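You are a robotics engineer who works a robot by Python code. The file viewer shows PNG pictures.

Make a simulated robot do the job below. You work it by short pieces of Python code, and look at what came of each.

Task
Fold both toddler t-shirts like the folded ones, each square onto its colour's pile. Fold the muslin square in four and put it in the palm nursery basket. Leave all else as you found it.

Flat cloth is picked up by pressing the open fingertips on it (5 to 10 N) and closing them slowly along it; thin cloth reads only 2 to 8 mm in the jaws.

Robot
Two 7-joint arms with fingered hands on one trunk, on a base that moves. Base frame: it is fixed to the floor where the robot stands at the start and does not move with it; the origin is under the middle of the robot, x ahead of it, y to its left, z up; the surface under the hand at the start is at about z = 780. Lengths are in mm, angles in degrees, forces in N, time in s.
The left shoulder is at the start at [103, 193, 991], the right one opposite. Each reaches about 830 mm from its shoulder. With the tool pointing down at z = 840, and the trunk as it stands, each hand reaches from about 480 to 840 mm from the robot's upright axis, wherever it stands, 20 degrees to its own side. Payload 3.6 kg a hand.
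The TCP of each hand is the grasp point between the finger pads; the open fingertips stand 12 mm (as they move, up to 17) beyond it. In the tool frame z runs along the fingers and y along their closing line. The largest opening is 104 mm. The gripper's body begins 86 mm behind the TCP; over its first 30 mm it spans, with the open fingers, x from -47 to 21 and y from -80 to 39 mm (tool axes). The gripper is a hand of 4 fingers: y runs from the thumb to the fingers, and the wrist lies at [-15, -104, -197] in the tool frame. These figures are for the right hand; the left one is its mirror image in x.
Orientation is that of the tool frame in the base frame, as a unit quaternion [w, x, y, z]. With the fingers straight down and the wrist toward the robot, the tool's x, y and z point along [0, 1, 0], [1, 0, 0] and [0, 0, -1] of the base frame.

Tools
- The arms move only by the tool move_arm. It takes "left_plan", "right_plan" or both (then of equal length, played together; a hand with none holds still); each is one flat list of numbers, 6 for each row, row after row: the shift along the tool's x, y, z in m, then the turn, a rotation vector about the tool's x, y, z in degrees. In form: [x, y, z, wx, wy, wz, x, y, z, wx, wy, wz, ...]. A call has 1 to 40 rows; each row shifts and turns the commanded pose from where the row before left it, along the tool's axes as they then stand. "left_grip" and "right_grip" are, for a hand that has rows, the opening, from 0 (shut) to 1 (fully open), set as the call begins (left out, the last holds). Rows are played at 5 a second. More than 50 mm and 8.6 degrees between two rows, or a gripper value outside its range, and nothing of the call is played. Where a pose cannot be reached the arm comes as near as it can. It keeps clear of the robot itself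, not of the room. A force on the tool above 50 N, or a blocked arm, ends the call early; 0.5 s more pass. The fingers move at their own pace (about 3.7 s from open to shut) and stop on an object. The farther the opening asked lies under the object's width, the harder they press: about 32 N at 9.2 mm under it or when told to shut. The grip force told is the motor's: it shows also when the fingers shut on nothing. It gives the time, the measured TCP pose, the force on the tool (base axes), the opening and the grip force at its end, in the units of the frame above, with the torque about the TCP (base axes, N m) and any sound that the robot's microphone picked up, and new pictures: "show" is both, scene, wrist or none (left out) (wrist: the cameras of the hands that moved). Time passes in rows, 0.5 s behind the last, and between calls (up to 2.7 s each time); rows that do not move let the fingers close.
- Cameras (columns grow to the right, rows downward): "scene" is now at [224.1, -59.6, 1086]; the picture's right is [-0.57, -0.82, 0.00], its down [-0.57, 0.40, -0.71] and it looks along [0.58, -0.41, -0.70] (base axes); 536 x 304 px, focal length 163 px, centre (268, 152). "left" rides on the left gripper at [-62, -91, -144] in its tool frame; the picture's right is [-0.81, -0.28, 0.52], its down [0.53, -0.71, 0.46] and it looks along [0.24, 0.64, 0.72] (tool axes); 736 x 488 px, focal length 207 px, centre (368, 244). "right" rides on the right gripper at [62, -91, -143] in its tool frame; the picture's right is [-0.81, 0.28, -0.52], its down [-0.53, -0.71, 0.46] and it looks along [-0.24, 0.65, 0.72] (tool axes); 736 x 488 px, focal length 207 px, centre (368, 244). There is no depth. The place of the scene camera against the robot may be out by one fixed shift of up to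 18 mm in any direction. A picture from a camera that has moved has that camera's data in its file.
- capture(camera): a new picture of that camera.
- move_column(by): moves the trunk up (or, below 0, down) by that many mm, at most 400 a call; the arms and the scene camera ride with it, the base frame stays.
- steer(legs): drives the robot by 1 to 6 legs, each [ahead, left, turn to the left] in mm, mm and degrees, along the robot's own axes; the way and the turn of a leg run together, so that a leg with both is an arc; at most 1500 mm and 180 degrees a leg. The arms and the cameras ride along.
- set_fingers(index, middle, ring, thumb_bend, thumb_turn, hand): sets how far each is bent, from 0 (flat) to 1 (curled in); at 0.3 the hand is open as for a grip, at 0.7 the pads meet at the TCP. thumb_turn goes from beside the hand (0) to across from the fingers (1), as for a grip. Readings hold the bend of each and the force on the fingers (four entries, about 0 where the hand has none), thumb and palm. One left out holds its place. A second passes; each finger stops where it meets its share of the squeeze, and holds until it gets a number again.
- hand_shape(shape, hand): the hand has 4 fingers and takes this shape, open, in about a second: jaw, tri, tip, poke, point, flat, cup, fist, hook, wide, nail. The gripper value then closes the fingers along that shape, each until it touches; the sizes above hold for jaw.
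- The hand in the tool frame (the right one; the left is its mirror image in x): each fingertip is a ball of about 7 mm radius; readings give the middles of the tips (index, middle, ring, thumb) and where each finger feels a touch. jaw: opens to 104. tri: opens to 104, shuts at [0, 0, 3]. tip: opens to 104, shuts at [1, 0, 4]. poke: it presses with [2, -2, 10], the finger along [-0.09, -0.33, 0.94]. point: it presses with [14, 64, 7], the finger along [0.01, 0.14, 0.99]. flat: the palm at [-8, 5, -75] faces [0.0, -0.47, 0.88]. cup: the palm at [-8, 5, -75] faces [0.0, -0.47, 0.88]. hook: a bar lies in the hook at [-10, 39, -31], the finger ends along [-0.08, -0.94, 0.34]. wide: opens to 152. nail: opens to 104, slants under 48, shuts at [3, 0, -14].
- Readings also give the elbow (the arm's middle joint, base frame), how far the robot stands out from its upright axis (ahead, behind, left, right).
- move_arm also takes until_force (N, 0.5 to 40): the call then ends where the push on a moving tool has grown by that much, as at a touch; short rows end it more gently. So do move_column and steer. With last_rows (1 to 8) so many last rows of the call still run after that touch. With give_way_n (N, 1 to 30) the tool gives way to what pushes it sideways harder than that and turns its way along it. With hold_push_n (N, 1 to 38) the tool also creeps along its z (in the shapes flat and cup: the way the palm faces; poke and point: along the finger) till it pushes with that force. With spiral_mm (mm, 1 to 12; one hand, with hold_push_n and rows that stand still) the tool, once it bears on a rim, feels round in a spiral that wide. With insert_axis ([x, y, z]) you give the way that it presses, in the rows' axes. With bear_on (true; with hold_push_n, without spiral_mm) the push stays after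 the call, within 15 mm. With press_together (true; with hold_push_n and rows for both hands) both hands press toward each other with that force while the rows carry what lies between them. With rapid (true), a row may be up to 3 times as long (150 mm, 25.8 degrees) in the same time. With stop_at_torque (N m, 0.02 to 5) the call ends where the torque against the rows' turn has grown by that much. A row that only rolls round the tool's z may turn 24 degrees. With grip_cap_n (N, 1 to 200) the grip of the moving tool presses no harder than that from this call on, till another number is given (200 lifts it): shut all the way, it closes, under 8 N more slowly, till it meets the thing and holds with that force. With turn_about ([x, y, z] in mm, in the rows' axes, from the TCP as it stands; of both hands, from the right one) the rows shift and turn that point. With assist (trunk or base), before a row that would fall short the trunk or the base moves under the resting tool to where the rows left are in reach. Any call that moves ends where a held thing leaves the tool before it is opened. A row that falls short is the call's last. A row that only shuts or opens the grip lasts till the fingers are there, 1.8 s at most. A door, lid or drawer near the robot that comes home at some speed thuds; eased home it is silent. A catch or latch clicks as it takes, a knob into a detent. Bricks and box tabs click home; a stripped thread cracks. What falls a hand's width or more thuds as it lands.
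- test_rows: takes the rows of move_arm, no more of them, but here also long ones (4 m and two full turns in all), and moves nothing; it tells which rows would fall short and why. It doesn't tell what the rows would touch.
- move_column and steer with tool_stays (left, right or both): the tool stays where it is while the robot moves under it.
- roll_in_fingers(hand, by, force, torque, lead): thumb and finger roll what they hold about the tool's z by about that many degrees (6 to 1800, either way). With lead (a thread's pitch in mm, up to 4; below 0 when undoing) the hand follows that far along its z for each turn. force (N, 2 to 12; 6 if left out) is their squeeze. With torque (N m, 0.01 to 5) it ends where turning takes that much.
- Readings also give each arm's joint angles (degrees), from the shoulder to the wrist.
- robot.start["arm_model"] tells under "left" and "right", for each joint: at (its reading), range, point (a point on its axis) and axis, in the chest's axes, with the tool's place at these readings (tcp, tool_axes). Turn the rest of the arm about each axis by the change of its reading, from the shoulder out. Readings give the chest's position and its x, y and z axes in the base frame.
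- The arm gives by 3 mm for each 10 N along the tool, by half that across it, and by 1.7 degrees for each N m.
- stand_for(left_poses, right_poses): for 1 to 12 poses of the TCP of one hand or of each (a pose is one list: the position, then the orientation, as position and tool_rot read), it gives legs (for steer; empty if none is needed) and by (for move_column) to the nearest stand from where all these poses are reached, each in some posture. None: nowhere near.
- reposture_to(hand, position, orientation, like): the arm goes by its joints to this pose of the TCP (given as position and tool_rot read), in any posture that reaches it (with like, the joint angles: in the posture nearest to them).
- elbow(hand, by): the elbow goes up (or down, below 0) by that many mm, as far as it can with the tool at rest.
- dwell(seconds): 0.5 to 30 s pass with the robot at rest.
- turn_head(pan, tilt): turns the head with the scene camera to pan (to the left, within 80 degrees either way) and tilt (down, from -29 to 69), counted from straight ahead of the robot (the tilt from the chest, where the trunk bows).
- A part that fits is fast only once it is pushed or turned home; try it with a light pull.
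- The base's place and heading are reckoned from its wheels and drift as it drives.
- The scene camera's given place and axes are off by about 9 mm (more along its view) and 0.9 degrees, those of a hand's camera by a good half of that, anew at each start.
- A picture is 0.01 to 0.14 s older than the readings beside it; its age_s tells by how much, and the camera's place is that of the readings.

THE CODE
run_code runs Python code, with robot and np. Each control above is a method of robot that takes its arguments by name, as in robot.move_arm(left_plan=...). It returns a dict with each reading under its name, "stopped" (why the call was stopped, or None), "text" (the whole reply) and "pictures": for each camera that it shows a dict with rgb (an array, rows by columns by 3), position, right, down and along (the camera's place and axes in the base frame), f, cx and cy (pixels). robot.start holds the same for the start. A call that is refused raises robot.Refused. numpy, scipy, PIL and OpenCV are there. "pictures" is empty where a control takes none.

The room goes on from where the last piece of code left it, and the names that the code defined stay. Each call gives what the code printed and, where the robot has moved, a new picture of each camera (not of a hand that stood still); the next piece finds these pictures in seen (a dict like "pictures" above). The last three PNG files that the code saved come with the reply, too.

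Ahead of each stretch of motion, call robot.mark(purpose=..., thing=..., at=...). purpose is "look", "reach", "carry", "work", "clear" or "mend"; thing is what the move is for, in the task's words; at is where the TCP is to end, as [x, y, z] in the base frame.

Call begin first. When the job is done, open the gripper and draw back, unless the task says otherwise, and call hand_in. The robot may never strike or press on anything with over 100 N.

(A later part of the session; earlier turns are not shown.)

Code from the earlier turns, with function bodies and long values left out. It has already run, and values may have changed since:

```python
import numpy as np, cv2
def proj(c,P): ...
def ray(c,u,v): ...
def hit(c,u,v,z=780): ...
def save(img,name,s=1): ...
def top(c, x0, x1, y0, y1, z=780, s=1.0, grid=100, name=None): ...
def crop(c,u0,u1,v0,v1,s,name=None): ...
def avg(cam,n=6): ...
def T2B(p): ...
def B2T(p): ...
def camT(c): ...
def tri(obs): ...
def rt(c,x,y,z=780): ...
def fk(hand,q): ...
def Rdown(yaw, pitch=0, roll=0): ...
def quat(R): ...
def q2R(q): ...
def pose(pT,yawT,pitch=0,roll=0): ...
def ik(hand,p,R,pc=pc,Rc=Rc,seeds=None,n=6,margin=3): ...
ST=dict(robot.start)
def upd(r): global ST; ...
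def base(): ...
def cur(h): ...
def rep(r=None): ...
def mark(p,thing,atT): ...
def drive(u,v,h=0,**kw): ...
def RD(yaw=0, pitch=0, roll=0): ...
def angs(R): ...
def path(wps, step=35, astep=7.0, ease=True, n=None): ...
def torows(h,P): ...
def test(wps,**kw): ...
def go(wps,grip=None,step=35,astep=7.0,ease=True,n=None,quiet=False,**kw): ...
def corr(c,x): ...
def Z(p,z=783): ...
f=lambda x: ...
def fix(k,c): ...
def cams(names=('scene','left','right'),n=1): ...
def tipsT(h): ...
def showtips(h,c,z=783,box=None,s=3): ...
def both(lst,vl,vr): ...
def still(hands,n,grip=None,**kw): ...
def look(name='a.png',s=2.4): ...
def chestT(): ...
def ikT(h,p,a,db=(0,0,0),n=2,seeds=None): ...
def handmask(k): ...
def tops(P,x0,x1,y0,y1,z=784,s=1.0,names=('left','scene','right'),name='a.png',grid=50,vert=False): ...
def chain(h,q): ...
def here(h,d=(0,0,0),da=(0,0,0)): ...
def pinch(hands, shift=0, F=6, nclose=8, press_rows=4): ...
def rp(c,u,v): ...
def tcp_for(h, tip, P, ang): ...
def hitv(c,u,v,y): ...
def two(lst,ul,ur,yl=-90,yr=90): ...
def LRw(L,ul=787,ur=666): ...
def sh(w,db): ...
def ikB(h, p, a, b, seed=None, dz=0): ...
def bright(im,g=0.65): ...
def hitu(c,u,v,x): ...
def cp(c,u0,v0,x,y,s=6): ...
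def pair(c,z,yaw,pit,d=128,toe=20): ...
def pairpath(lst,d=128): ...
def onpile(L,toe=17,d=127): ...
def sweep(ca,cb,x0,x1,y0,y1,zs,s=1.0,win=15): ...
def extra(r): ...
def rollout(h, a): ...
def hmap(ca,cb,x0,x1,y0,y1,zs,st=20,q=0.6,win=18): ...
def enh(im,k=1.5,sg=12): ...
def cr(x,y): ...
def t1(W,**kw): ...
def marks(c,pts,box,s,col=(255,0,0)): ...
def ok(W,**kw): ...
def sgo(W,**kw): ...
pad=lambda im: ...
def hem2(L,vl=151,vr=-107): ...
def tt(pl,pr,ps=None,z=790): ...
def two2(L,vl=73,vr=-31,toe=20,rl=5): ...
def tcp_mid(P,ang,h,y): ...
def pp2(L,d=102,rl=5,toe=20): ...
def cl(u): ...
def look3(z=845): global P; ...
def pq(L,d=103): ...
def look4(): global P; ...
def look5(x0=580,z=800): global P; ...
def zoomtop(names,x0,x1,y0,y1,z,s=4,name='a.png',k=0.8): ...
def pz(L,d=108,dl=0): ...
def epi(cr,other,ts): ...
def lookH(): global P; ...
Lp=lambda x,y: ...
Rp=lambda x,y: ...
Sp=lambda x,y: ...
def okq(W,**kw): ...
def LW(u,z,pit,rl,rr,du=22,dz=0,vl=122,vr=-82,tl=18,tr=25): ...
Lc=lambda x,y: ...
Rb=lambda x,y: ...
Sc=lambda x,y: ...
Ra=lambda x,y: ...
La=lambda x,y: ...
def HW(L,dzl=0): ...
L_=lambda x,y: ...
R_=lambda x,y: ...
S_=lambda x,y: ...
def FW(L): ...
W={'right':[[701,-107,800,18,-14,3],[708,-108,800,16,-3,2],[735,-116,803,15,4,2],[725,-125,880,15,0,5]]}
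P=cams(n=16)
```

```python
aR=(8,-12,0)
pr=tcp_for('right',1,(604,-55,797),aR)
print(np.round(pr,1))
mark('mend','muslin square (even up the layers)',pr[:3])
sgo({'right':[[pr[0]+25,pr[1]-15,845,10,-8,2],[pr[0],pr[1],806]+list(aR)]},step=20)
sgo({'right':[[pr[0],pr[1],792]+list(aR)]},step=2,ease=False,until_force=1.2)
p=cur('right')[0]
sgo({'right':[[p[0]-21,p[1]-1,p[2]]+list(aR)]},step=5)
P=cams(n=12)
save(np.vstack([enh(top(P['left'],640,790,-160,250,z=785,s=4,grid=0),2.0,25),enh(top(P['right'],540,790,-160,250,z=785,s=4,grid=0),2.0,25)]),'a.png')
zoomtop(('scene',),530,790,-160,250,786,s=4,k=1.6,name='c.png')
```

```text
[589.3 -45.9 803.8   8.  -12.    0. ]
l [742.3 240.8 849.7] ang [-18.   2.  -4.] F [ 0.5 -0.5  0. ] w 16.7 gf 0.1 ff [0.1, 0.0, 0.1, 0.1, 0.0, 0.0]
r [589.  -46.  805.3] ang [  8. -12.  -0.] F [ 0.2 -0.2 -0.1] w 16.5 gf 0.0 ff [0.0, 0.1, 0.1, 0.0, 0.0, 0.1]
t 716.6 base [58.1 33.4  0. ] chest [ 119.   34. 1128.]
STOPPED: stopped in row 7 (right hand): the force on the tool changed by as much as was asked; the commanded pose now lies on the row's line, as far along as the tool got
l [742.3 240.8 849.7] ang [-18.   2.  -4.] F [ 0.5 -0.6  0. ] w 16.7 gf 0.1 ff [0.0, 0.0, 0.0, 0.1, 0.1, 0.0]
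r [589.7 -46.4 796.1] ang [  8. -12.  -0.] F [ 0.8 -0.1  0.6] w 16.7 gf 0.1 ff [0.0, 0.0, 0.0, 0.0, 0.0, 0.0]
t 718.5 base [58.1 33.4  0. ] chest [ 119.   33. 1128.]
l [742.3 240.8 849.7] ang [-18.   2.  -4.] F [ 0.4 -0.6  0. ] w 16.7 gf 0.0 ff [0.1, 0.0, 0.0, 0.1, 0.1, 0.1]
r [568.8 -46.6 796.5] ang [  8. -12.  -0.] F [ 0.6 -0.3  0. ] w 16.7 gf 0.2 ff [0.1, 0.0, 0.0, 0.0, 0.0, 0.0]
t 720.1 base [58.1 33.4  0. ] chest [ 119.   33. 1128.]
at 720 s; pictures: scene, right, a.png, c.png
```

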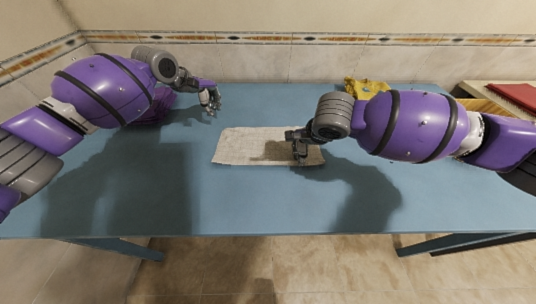

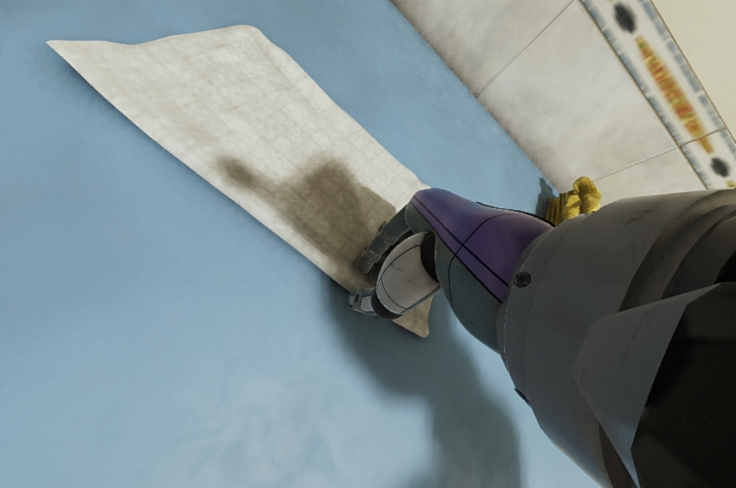

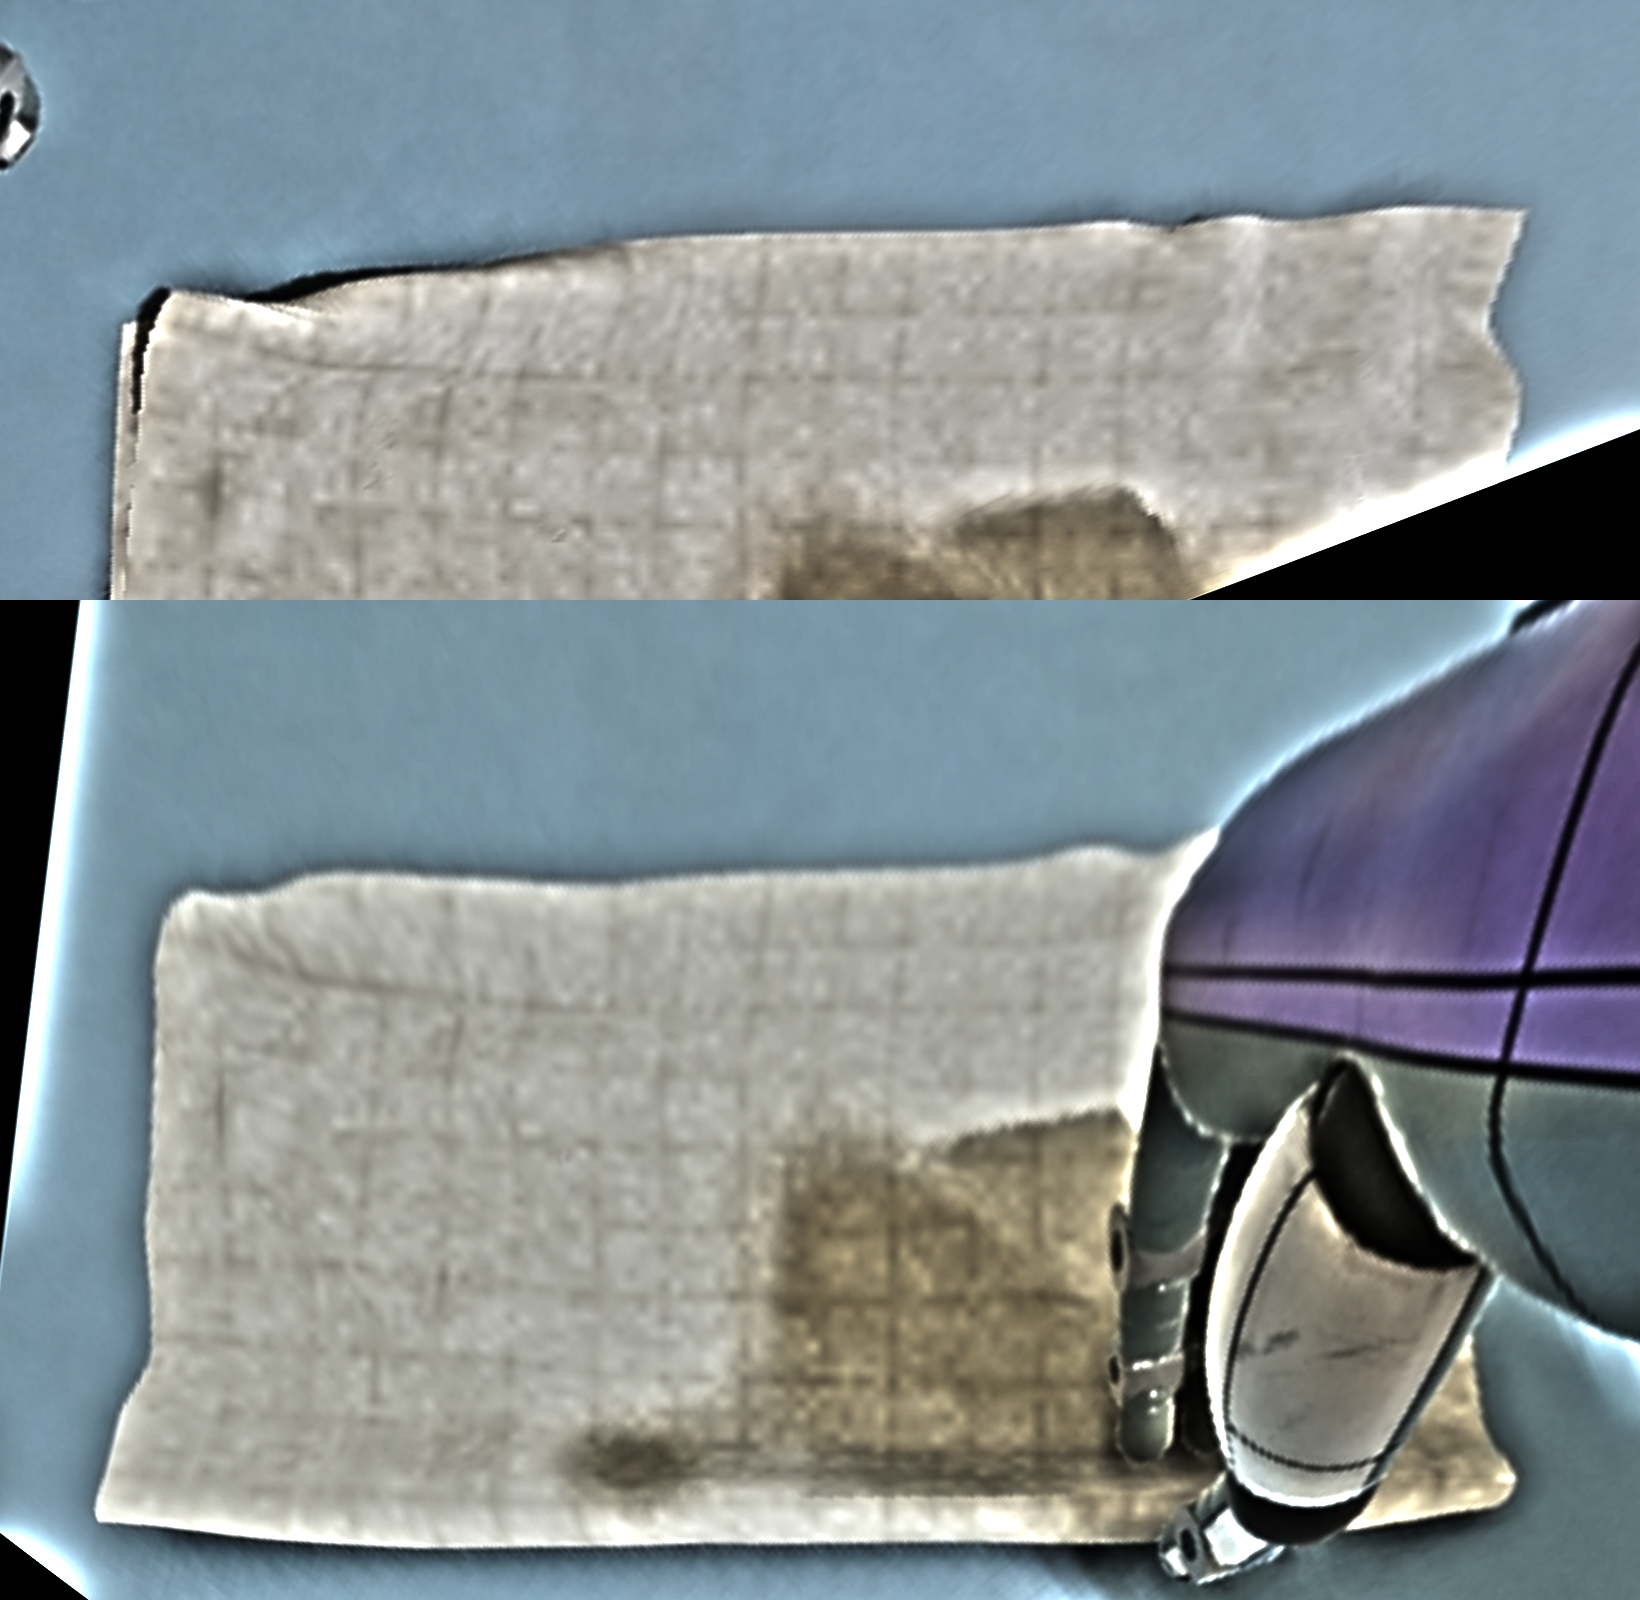

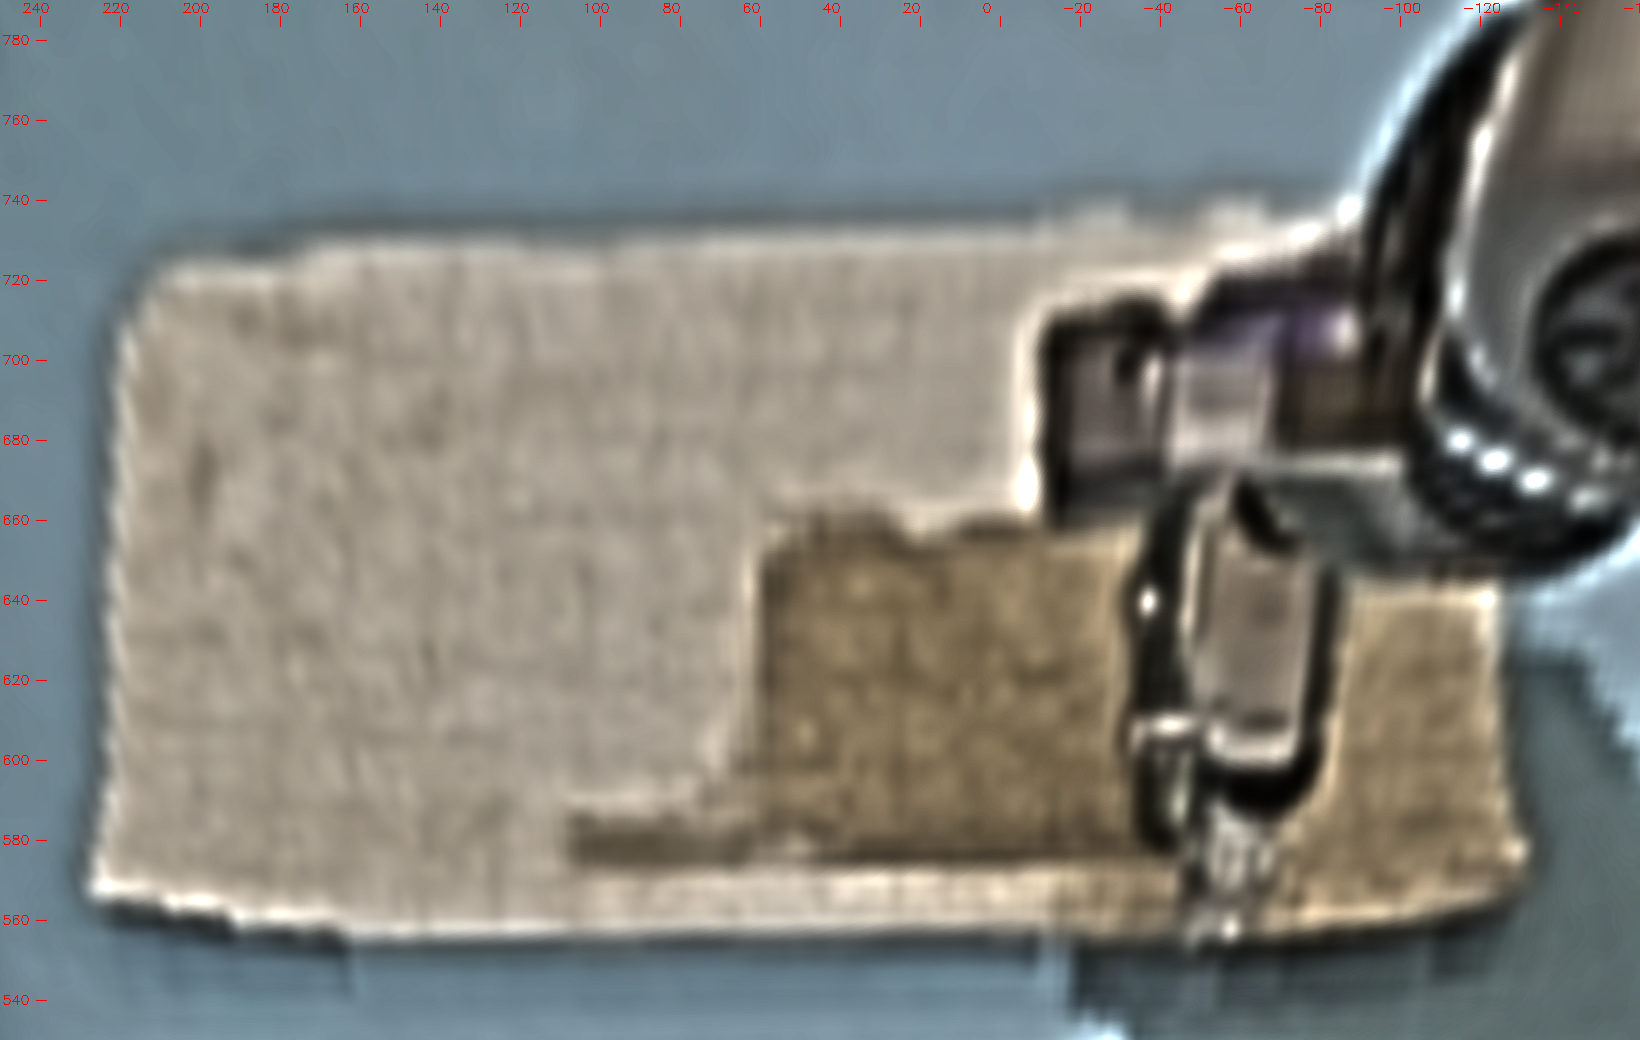

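```python
def PW(v,z,pit,cu=638.5,d=129,toe=12,rl=5):
    return [cu+d/2,v,z,-90-toe,pit,-rl],[cu-d/2,v,z,-90+toe,pit,rl]
poses=[PW(47,793,0),PW(47,985,0),PW(-150,800,-10)]
seedL=np.array(ST['left_joints']) if 'left_joints' in ST else None
print([k for k in ST if 'joint' in k])
import time;t0=time.time()
for b in [(140,200,-35),(140,300,-45),(140,380,-55),(100,300,-45),(150,250,-55),(150,120,-25),(150,330,-65)]:
    out=[]
    for l,r_ in poses:
        e1,q1,el=ikB('left',np.array(l[:3],float),l[3:],b)
        e2,q2,er=ikB('right',np.array(r_[:3],float),r_[3:],b,seed=ST[[k for k in ST if 'right' in k and 'joint' in k][0]])
        out.append((e1,e2))
    print(b,out,el,er,round(time.time()-t0))
```

```text
['left_joint angles', 'right_joint angles', "left joints allow a turn about the tool's z of", "right joints allow a turn about the tool's z of"]
(140, 200, -35) [(28, 0), (8, 0), (29, 1)] [ 580.  194. 1002.] [ 267. -196.  942.] 1
(140, 300, -45) [(32, 0), (0, 1), (25, 0)] [ 546.  164. 1049.] [ 242. -129. 1026.] 1
(140, 380, -55) [(0, 0), (6, 0), (43, 0)] [ 532.  183. 1062.] [ 257.    9. 1038.] 2
(100, 300, -45) [(0, 0), (0, 0), (42, 0)] [ 505.  159. 1063.] [ 239.  -91. 1019.] 2
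(150, 250, -55) [(0, 8), (7, 10), (0, 9)] [ 628.  173. 1034.] [ 229. -134.  986.] 2
(150, 120, -25) [(27, 0), (0, 0), (20, 0)] [579. 179. 998.] [ 328. -296.  980.] 3
(150, 330, -65) [(0, 17), (12, 18), (0, 3)] [ 600.  157. 1045.] [ 247.  -15. 1053.] 3
at 720 s; pictures: none, as the robot has not moved
```

```python
def emu(W,b):
    b0=base();dh=b0[2]-b[2];a=np.radians(dh);Rz=np.array([[np.cos(a),-np.sin(a)],[np.sin(a),np.cos(a)]])
    return {h:[list(Rz@(np.array(w[:2])-b[:2])+b0[:2])+[w[2],w[3]+dh,w[4],w[5]] for w in W[h]] for h in W}
def PWs(L,**k):
    s=[PW(*x,**k) for x in L];return {'left':[a for a,b in s],'right':[b for a,b in s]}
def tryb(b,L,**k):
    W=emu(PWs(L,**k),np.array(b,float))
    # start from a raised, wide pose
    res=[]
    for n in range(1,len(L)+1):
        res.append(okq({h:W[h][:n] for h in W},step=45,astep=8))
        if not res[-1]:break
    return res
L=[(47,900,0),(47,793,0),(40,985,0),(-60,900,-5),(-140,800,-10)]
for b in [(140,200,-35),(140,300,-45),(140,380,-55),(150,250,-45),(150,120,-25),(150,300,-55),(120,150,-40),(150,200,-45)]:
    print(b,tryb(b,L))
```

```text
(140, 200, -35) [True, True, True, True, True]
(140, 300, -45) [True, True, True, True, False]
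(140, 380, -55) [True, True, True, True, False]
(150, 250, -45) [True, True, True, True, True]
(150, 120, -25) [True, True, True, True, True]
(150, 300, -55) [True, True, True, True, True]
(120, 150, -40) [False]
(150, 200, -45) [True, True, True, True, True]
at 720 s; pictures: scene
```

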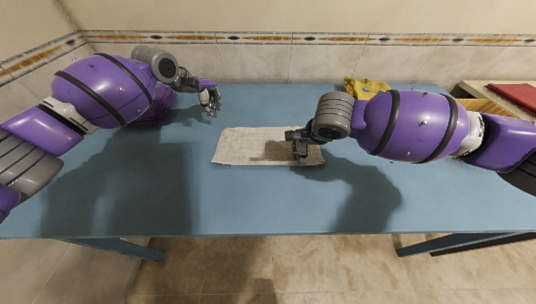

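```python
b=np.array([145,160,-30.])
print(tryb(b,L))
W=emu(PWs([(55,880,0)]),b)
W['right']=[here('right',(0,0,30))]+W['right'];W['left']=[here('left',(-25,0,15),(-6,0,0))]+W['left']
mark('reach','muslin square (middle line)',(574,55,880))
sgo(W,grip=0.2,step=25)
drive(*b)
P=cams(n=12)
zoomtop(('left','scene','right'),520,780,-160,260,786,s=1.5)
```

```text
[True, True, True, True, True]
l [594.  222.2 880.1] ang [-72.   0.  -5.] F [ 0.8 -0.4  0.2] w 21.7 gf 0.0 ff [0.1, 0.0, 0.0, 0.0, 0.0, 0.0]
r [482.8 156.5 880.6] ang [-48.  -1.   5.] F [-0.  -0.1  0.5] w 19.9 gf 0.1 ff [0.0, 0.0, 0.0, 0.0, 0.0, 0.0]
t 723.4 base [58.1 33.4  0. ] chest [ 119.   33. 1128.]
l [705.3  64.1 879.9] ang [-101.   -0.   -5.] F [ 0.3 -0.5  0.1] w 21.7 gf 0.1 ff [0.0, 0.0, 0.1, 0.0, 0.0, 0.1]
r [576.5  61.4 881. ] ang [-77.  -0.   5.] F [-0.3 -0.3  0.1] w 19.9 gf 0.0 ff [0.1, 0.0, 0.1, 0.0, 0.0, 0.1]
t 725.6 base [143.  158.6 -29.2] chest [ 199.  131. 1128.]
at 726 s; pictures: scene, right, left, a.png
```

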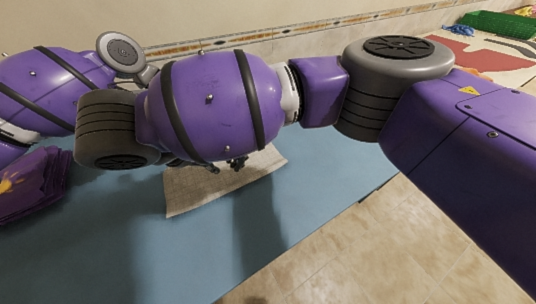

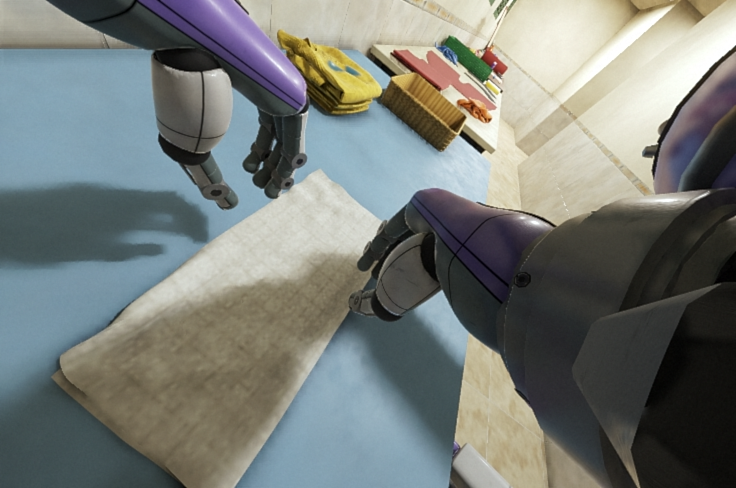

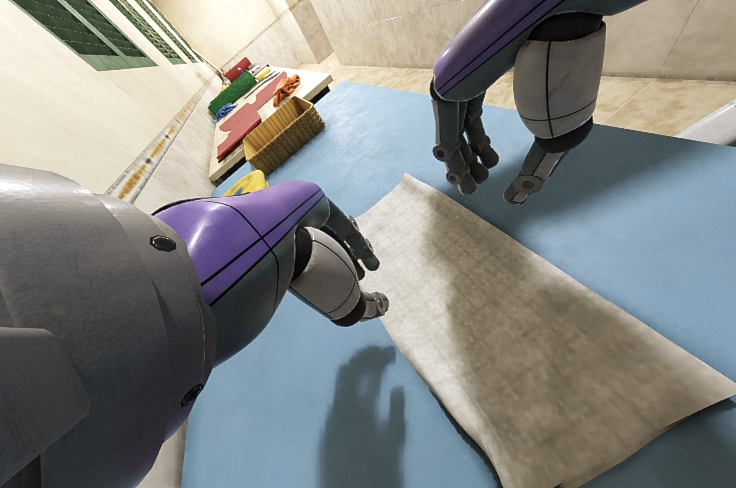

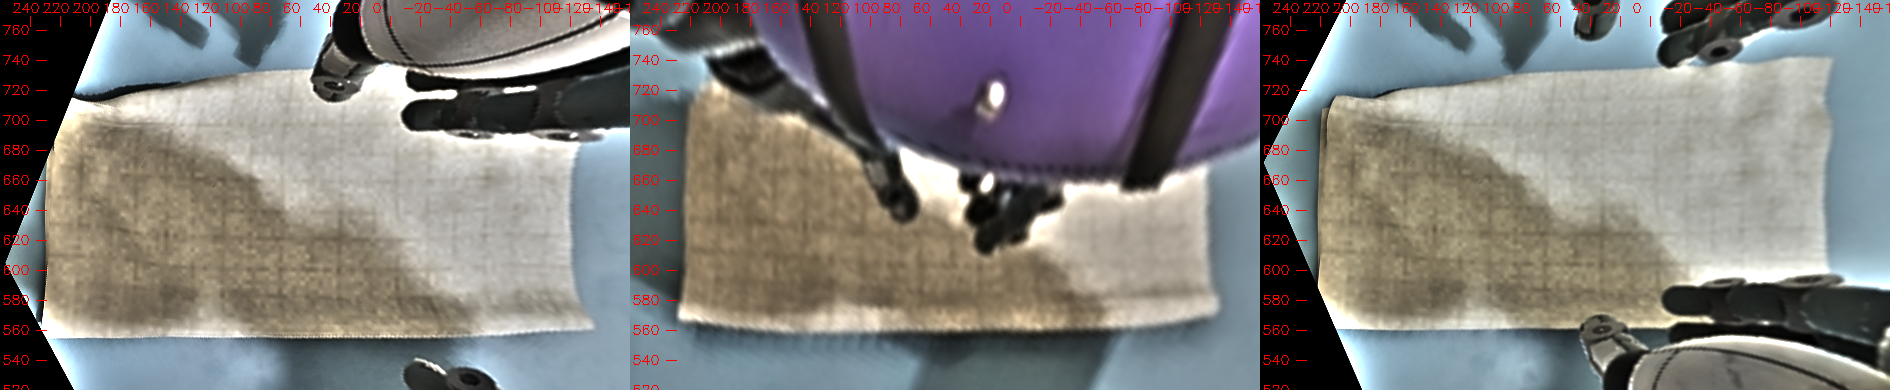

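```python
kw=dict(cu=637,d=122,toe=12,rl=4)
mark('reach','muslin square (middle line)',(576,50,794))
sgo(PWs([(50,806,0)],**kw),step=18)
sgo(PWs([(50,790,0)],**kw),step=2.5,ease=False,until_force=1.5)
pinch(['left','right'],0,F=6)
mark('work','muslin square (second fold)',(576,50,850))
sgo(PWs([(50,850,0)],**kw),step=12)
P=cams(n=8)
```

```text
l [697.4  49.8 806.2] ang [-102.    0.   -4.] F [ 0.3 -0.5  0.4] w 21.7 gf 0.0 ff [0.0, 0.0, 0.0, 0.1, 0.0, 0.0]
r [576.3  50.6 806. ] ang [-78.  -0.   4.] F [0. 0. 0.] w 19.9 gf 0.0 ff [0.0, 0.0, 0.0, 0.0, 0.0, 0.0]
t 727.3 base [143.2 158.8 -29.2] chest [ 199.  131. 1129.]
STOPPED: stopped in row 7 (right hand): the force on the tool changed by as much as was asked; the commanded pose now lies on the row's line, as far along as the tool got
l [698.3  50.4 793.1] ang [-102.    0.   -4.] F [ 0.3 -0.8  0.7] w 21.9 gf 0.0 ff [0.1, 0.0, 0.0, 0.0, 0.1, 0.0]
r [575.8  49.5 793.2] ang [-78.   0.   4.] F [ 0.3 -0.3  0.9] w 20.5 gf 0.1 ff [0.0, 0.0, 0.0, 0.0, 0.0, 0.0]
t 729.4 base [143.2 158.8 -29.2] chest [ 199.  131. 1128.]
pressed [([697.6, 49.7, 791.4], 4.9), ([575.7, 49.5, 793.1], 6.3)]
STOPPED: stopped in row 1 (left hand): the held thing left the tool; the commanded pose is now the measured one
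l [698.   49.9 791.9] ang [-102.   -0.   -4.] F [-0.3 -1.6  5. ] w 0.0 gf 0.1 ff [0.0, 0.1, 0.0, 0.0, 0.0, 0.0]
r [576.6  48.5 794.2] ang [-78.   0.   4.] F [ 0.7 -0.8  2.3] w 0.0 gf 2.4 ff [0.0, 0.0, 0.0, 0.0, 0.0, 0.0]
t 732.2 base [143.2 158.8 -29.2] chest [ 198.  131. 1128.]
l [698.1  50.4 847.8] ang [-102.   -0.   -4.] F [ 0.4 -0.5  0. ] w 0.0 gf 2.7 ff [0.1, 0.0, 0.0, 0.0, 0.1, 0.0]
r [575.6  50.3 848.6] ang [-78.   0.   4.] F [ 0.3 -0.2  0.1] w 0.0 gf 31.9 ff [0.0, 0.0, 0.0, 0.0, 0.1, 0.0]
t 734.6 base [143.2 158.8 -29.2] chest [ 199.  131. 1128.]
at 735 s; pictures: scene, right, left
```

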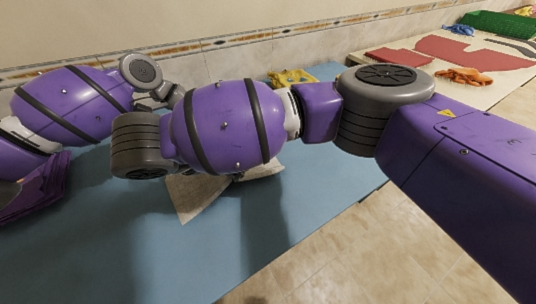

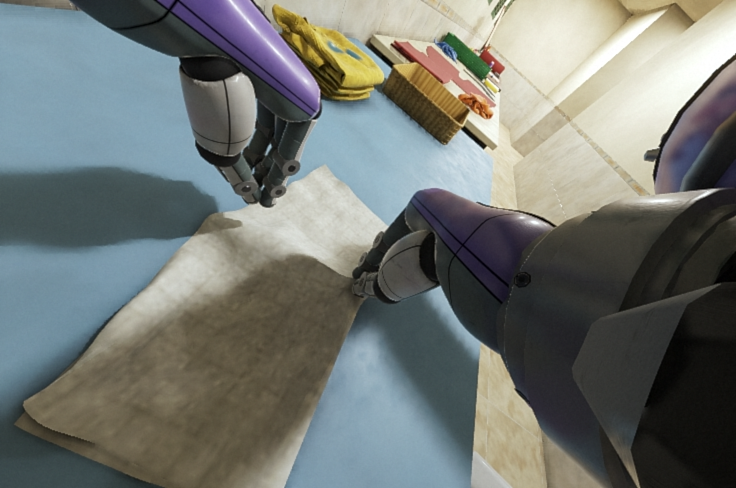

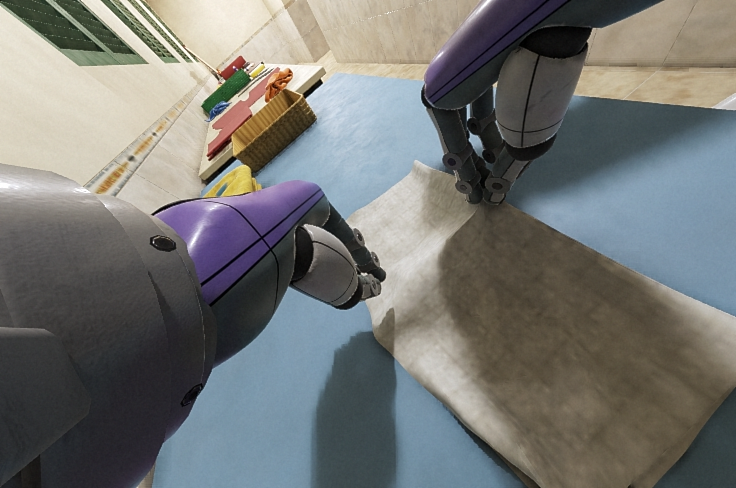

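```python
P=cams(n=12)
zoomtop(('left','right'),520,790,-160,260,786,s=2.2)
zoomtop(('left','right'),620,790,-40,140,800,s=5,name='b.png',k=1.5)
```

```text
at 735 s; pictures: a.png, b.png
```

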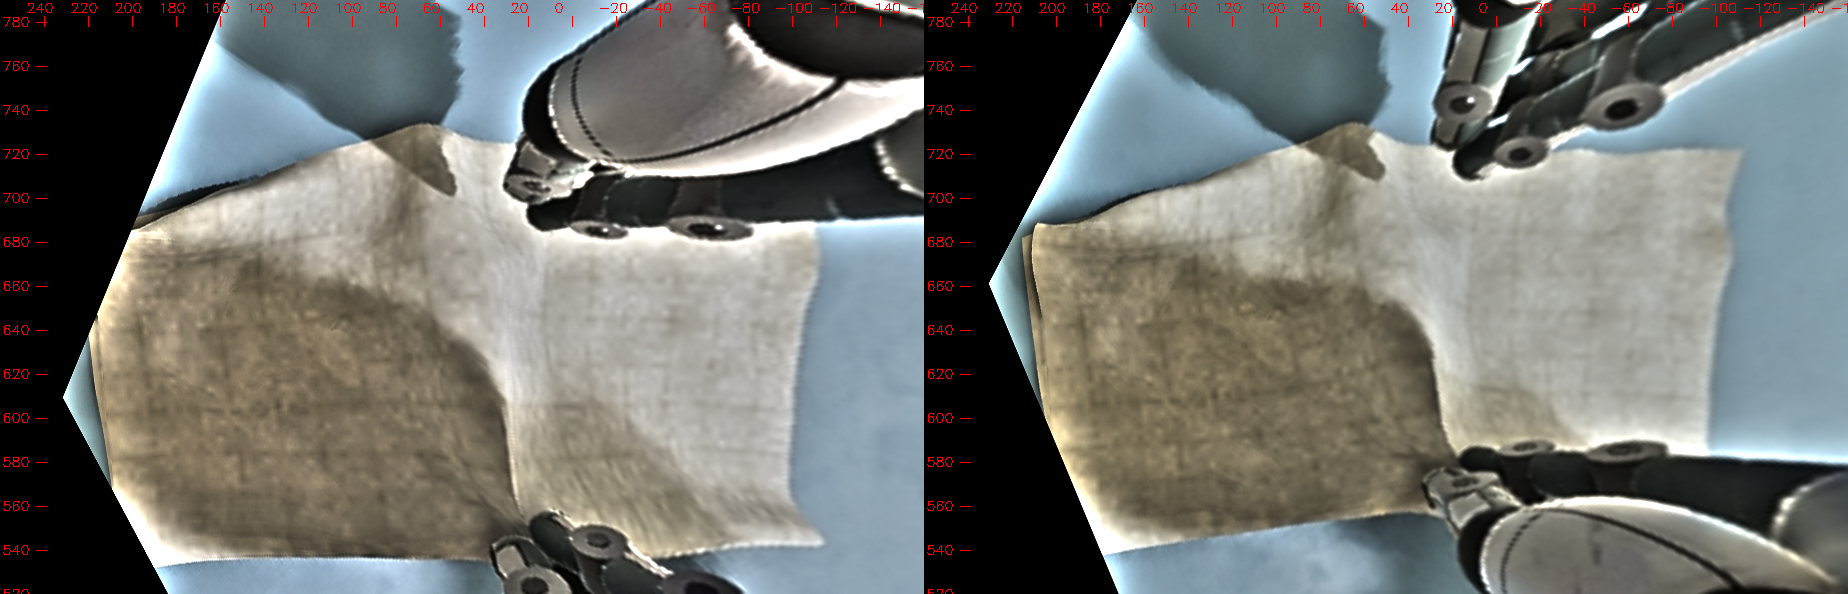

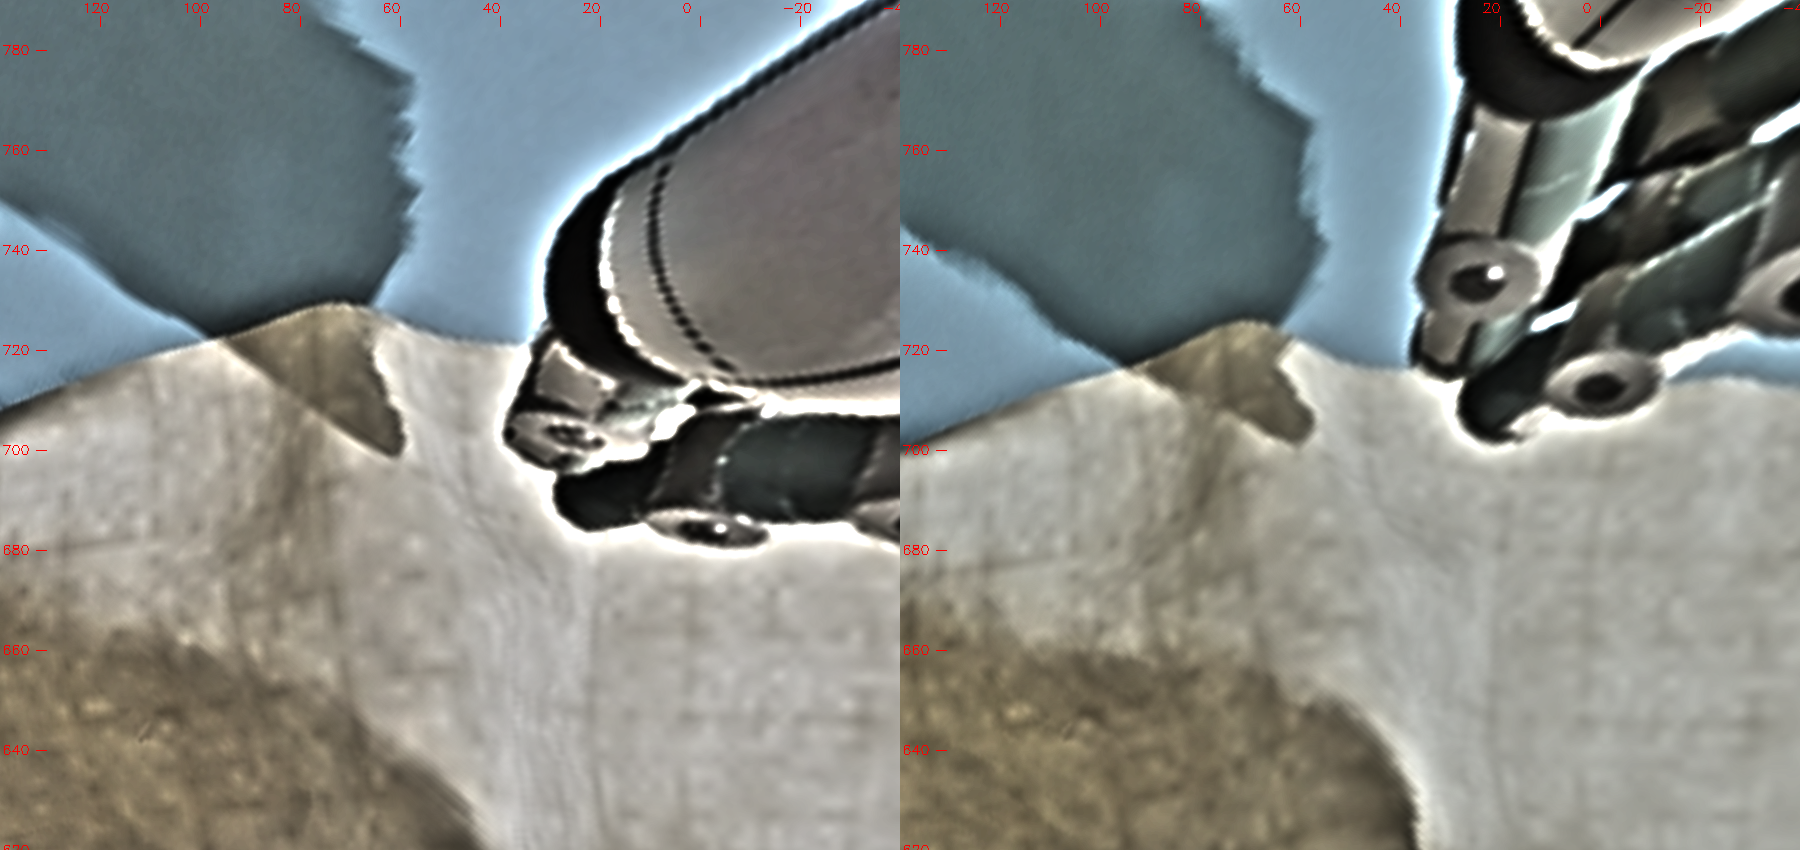

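```python
mark('mend','muslin square (middle line, far end)',(694,53,793))
sgo({'left':[[695,53,835,-102,0,-2],[694,53,806,-102,0,-1]]},grip=0.3,step=8)
sgo({'left':[[694,53,789,-102,0,-1]]},step=2.5,ease=False,until_force=1.5)
r=robot.move_arm(left_plan=[0.0]*30,hold_push_n=7);rep(r)
r=robot.move_arm(left_plan=[0.0]*60,left_grip=0,hold_push_n=7);rep(r)
sgo({'left':[[694,52,825,-102,0,-3]]},step=8)
P=cams(n=8)
save(np.hstack([enh(crop(P['left'],290,490,190,400,4),1.4,30),enh(crop(P['right'],150,350,130,340,4),1.4,30)]),'b.png')
```

```text
l [694.3  52.6 806.2] ang [-102.    0.   -1.] F [ 0.1 -0.9  0.3] w 30.6 gf 0.0 ff [0.1, 0.0, 0.0, 0.0, 0.0, 0.1]
r [575.7  50.3 848.6] ang [-78.   0.   4.] F [ 0.1 -0.4  0. ] w 0.0 gf 31.9 ff [0.0, 0.0, 0.0, 0.1, 0.0, 0.0]
t 736.5 base [143.2 158.8 -29.2] chest [ 199.  131. 1128.]
STOPPED: stopped in row 7 (left hand): the force on the tool changed by as much as was asked; the commanded pose now lies on the row's line, as far along as the tool got
l [694.1  52.2 792.9] ang [-102.    0.   -1.] F [ 0.4 -0.5  1.2] w 30.6 gf 0.1 ff [0.0, 0.1, 0.0, 0.0, 0.1, 0.0]
r [575.6  50.3 848.6] ang [-78.   0.   4.] F [ 0.6  0.  -0.2] w 0.0 gf 32.0 ff [0.0, 0.0, 0.0, 0.0, 0.0, 0.1]
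t 738.6 base [143.2 158.7 -29.2] chest [ 199.  131. 1128.]
l [694.4  52.3 792.6] ang [-102.    0.   -1.] F [ 0.5 -1.4  5.8] w 30.6 gf 0.1 ff [0.1, 0.0, 0.0, 0.1, 0.0, 0.0]
r [575.5  50.3 848.5] ang [-78.   0.   4.] F [ 0.5 -0.3  0. ] w 0.0 gf 32.2 ff [0.1, 0.0, 0.0, 0.0, 0.0, 0.1]
t 740.0 base [143.3 158.7 -29.2] chest [ 198.  131. 1128.]
l [694.3  52.5 793. ] ang [-102.    0.   -1.] F [0.  0.5 7.7] w 0.0 gf 32.1 ff [0.0, 0.0, 0.0, 0.0, 0.1, 0.0]
r [575.3  50.5 848.7] ang [-78.   0.   4.] F [ 0.9  0.  -0.2] w 0.0 gf 32.2 ff [0.0, 0.0, 0.0, 0.1, 0.0, 0.1]
t 743.8 base [143.2 158.8 -29.2] chest [ 198.  131. 1128.]
l [693.3  52.2 821.7] ang [-102.   -0.   -3.] F [ 0.4 -0.6  0.1] w 0.0 gf 32.0 ff [0.0, 0.0, 0.0, 0.0, 0.1, 0.0]
r [575.7  50.2 848.6] ang [-78.   0.   4.] F [ 0.3 -0.2  0.2] w 0.0 gf 31.4 ff [0.0, 0.0, 0.0, 0.0, 0.0, 0.0]
t 745.4 base [143.2 158.7 -29.2] chest [ 199.  131. 1128.]
at 745 s; pictures: scene, left, b.png
```

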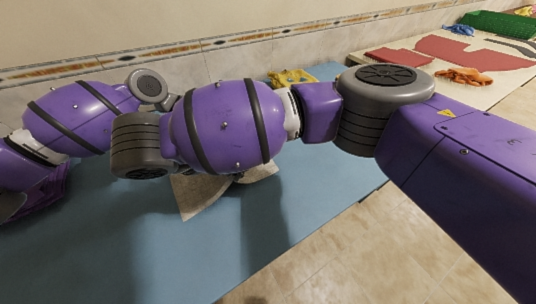

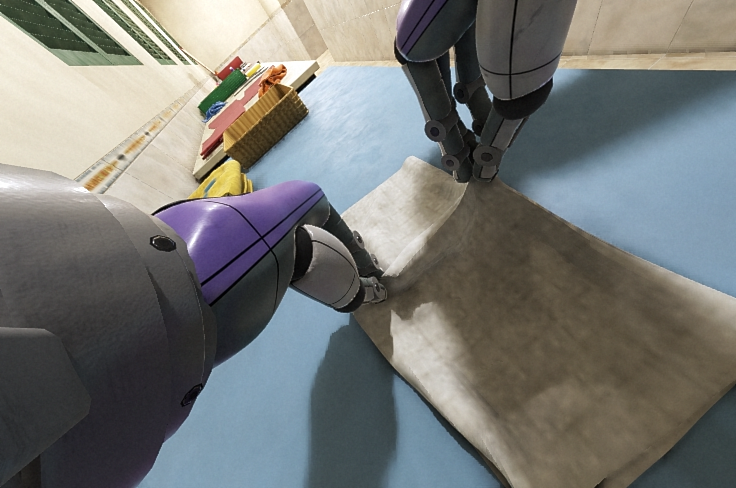

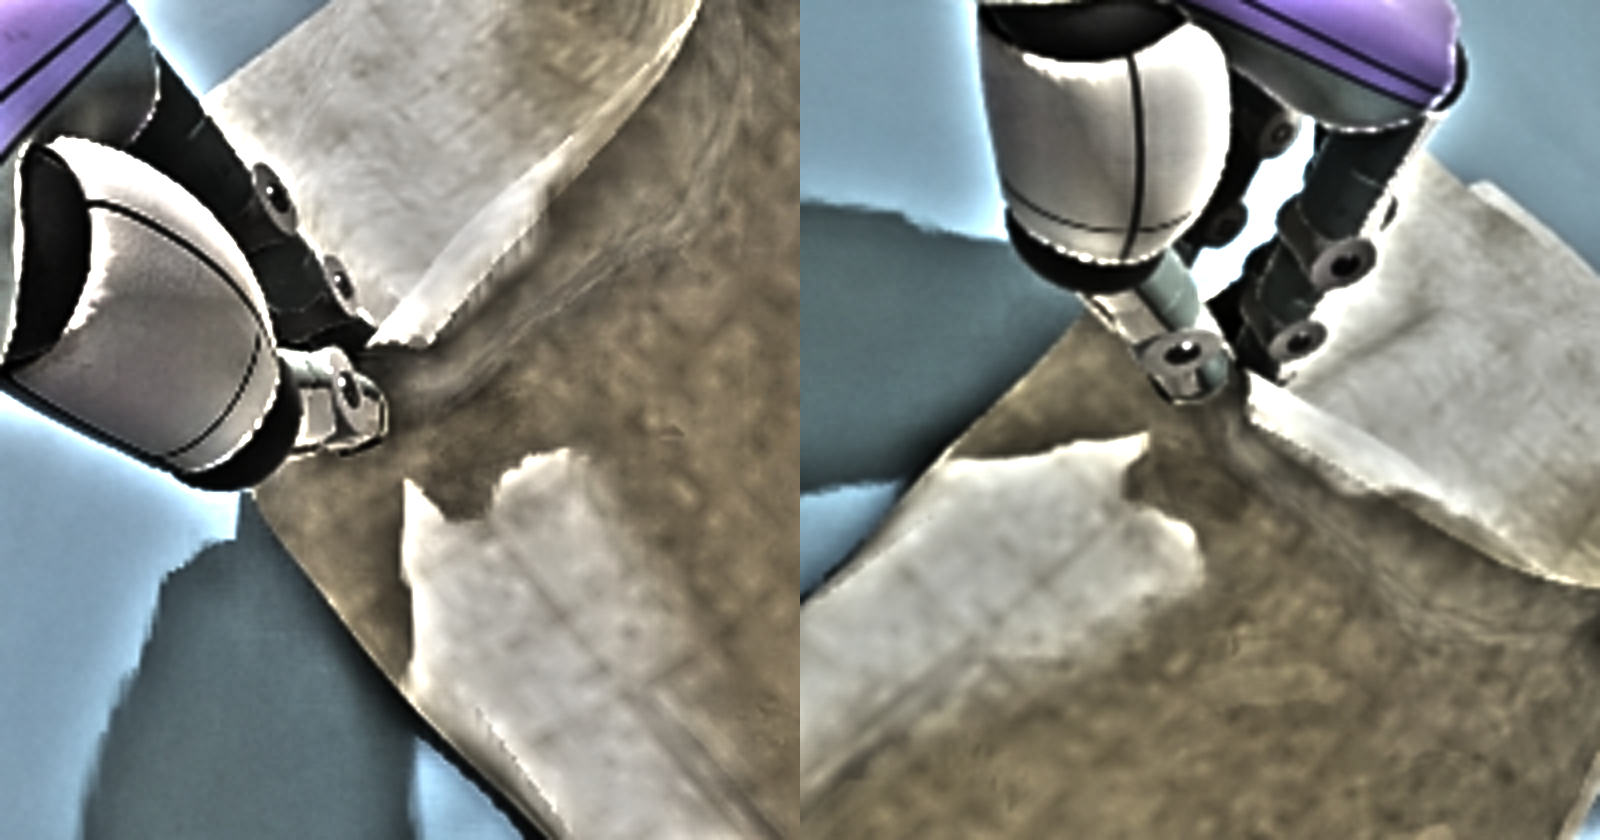

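```python
mark('work','muslin square (second fold)',(570,50,880))
sgo({'left':[[697,51,880,-102,0,-4]],'right':[[575,50,880,-78,0,4]]},step=12)
sgo({'left':[[709,51,880,-102,0,-4]],'right':[[565,50,880,-78,0,4]]},step=2,ease=False,until_force=1.1)
P=cams(n=10)
zoomtop(('left','right'),520,790,-160,260,786,s=2.2)
```

```text
l [697.9  51.1 880. ] ang [-102.    0.   -4.] F [-0.  -0.6 -0.1] w 0.0 gf 32.2 ff [0.1, 0.1, 0.0, 0.0, 0.0, 0.0]
r [575.3  50.4 880. ] ang [-78.   0.   4.] F [0.4 0.  0.2] w 0.0 gf 32.1 ff [0.0, 0.1, 0.0, 0.0, 0.1, 0.0]
t 747.1 base [143.2 158.7 -29.2] chest [ 199.  131. 1129.]
STOPPED: stopped in row 3 (right hand): the force on the tool changed by as much as was asked; the commanded pose now lies on the row's line, as far along as the tool got
l [700.1  51.2 879.4] ang [-102.    0.   -4.] F [-0.6 -0.7 -0.3] w 0.0 gf 32.2 ff [0.1, 0.1, 0.0, 0.0, 0.0, 0.1]
r [573.2  49.9 880.3] ang [-78.   0.   4.] F [1.2 0.2 0.3] w 0.0 gf 32.2 ff [0.0, 0.0, 0.1, 0.1, 0.1, 0.0]
t 748.5 base [143.3 158.7 -29.2] chest [ 199.  131. 1129.]
at 748 s; pictures: scene, right, left, a.png
```

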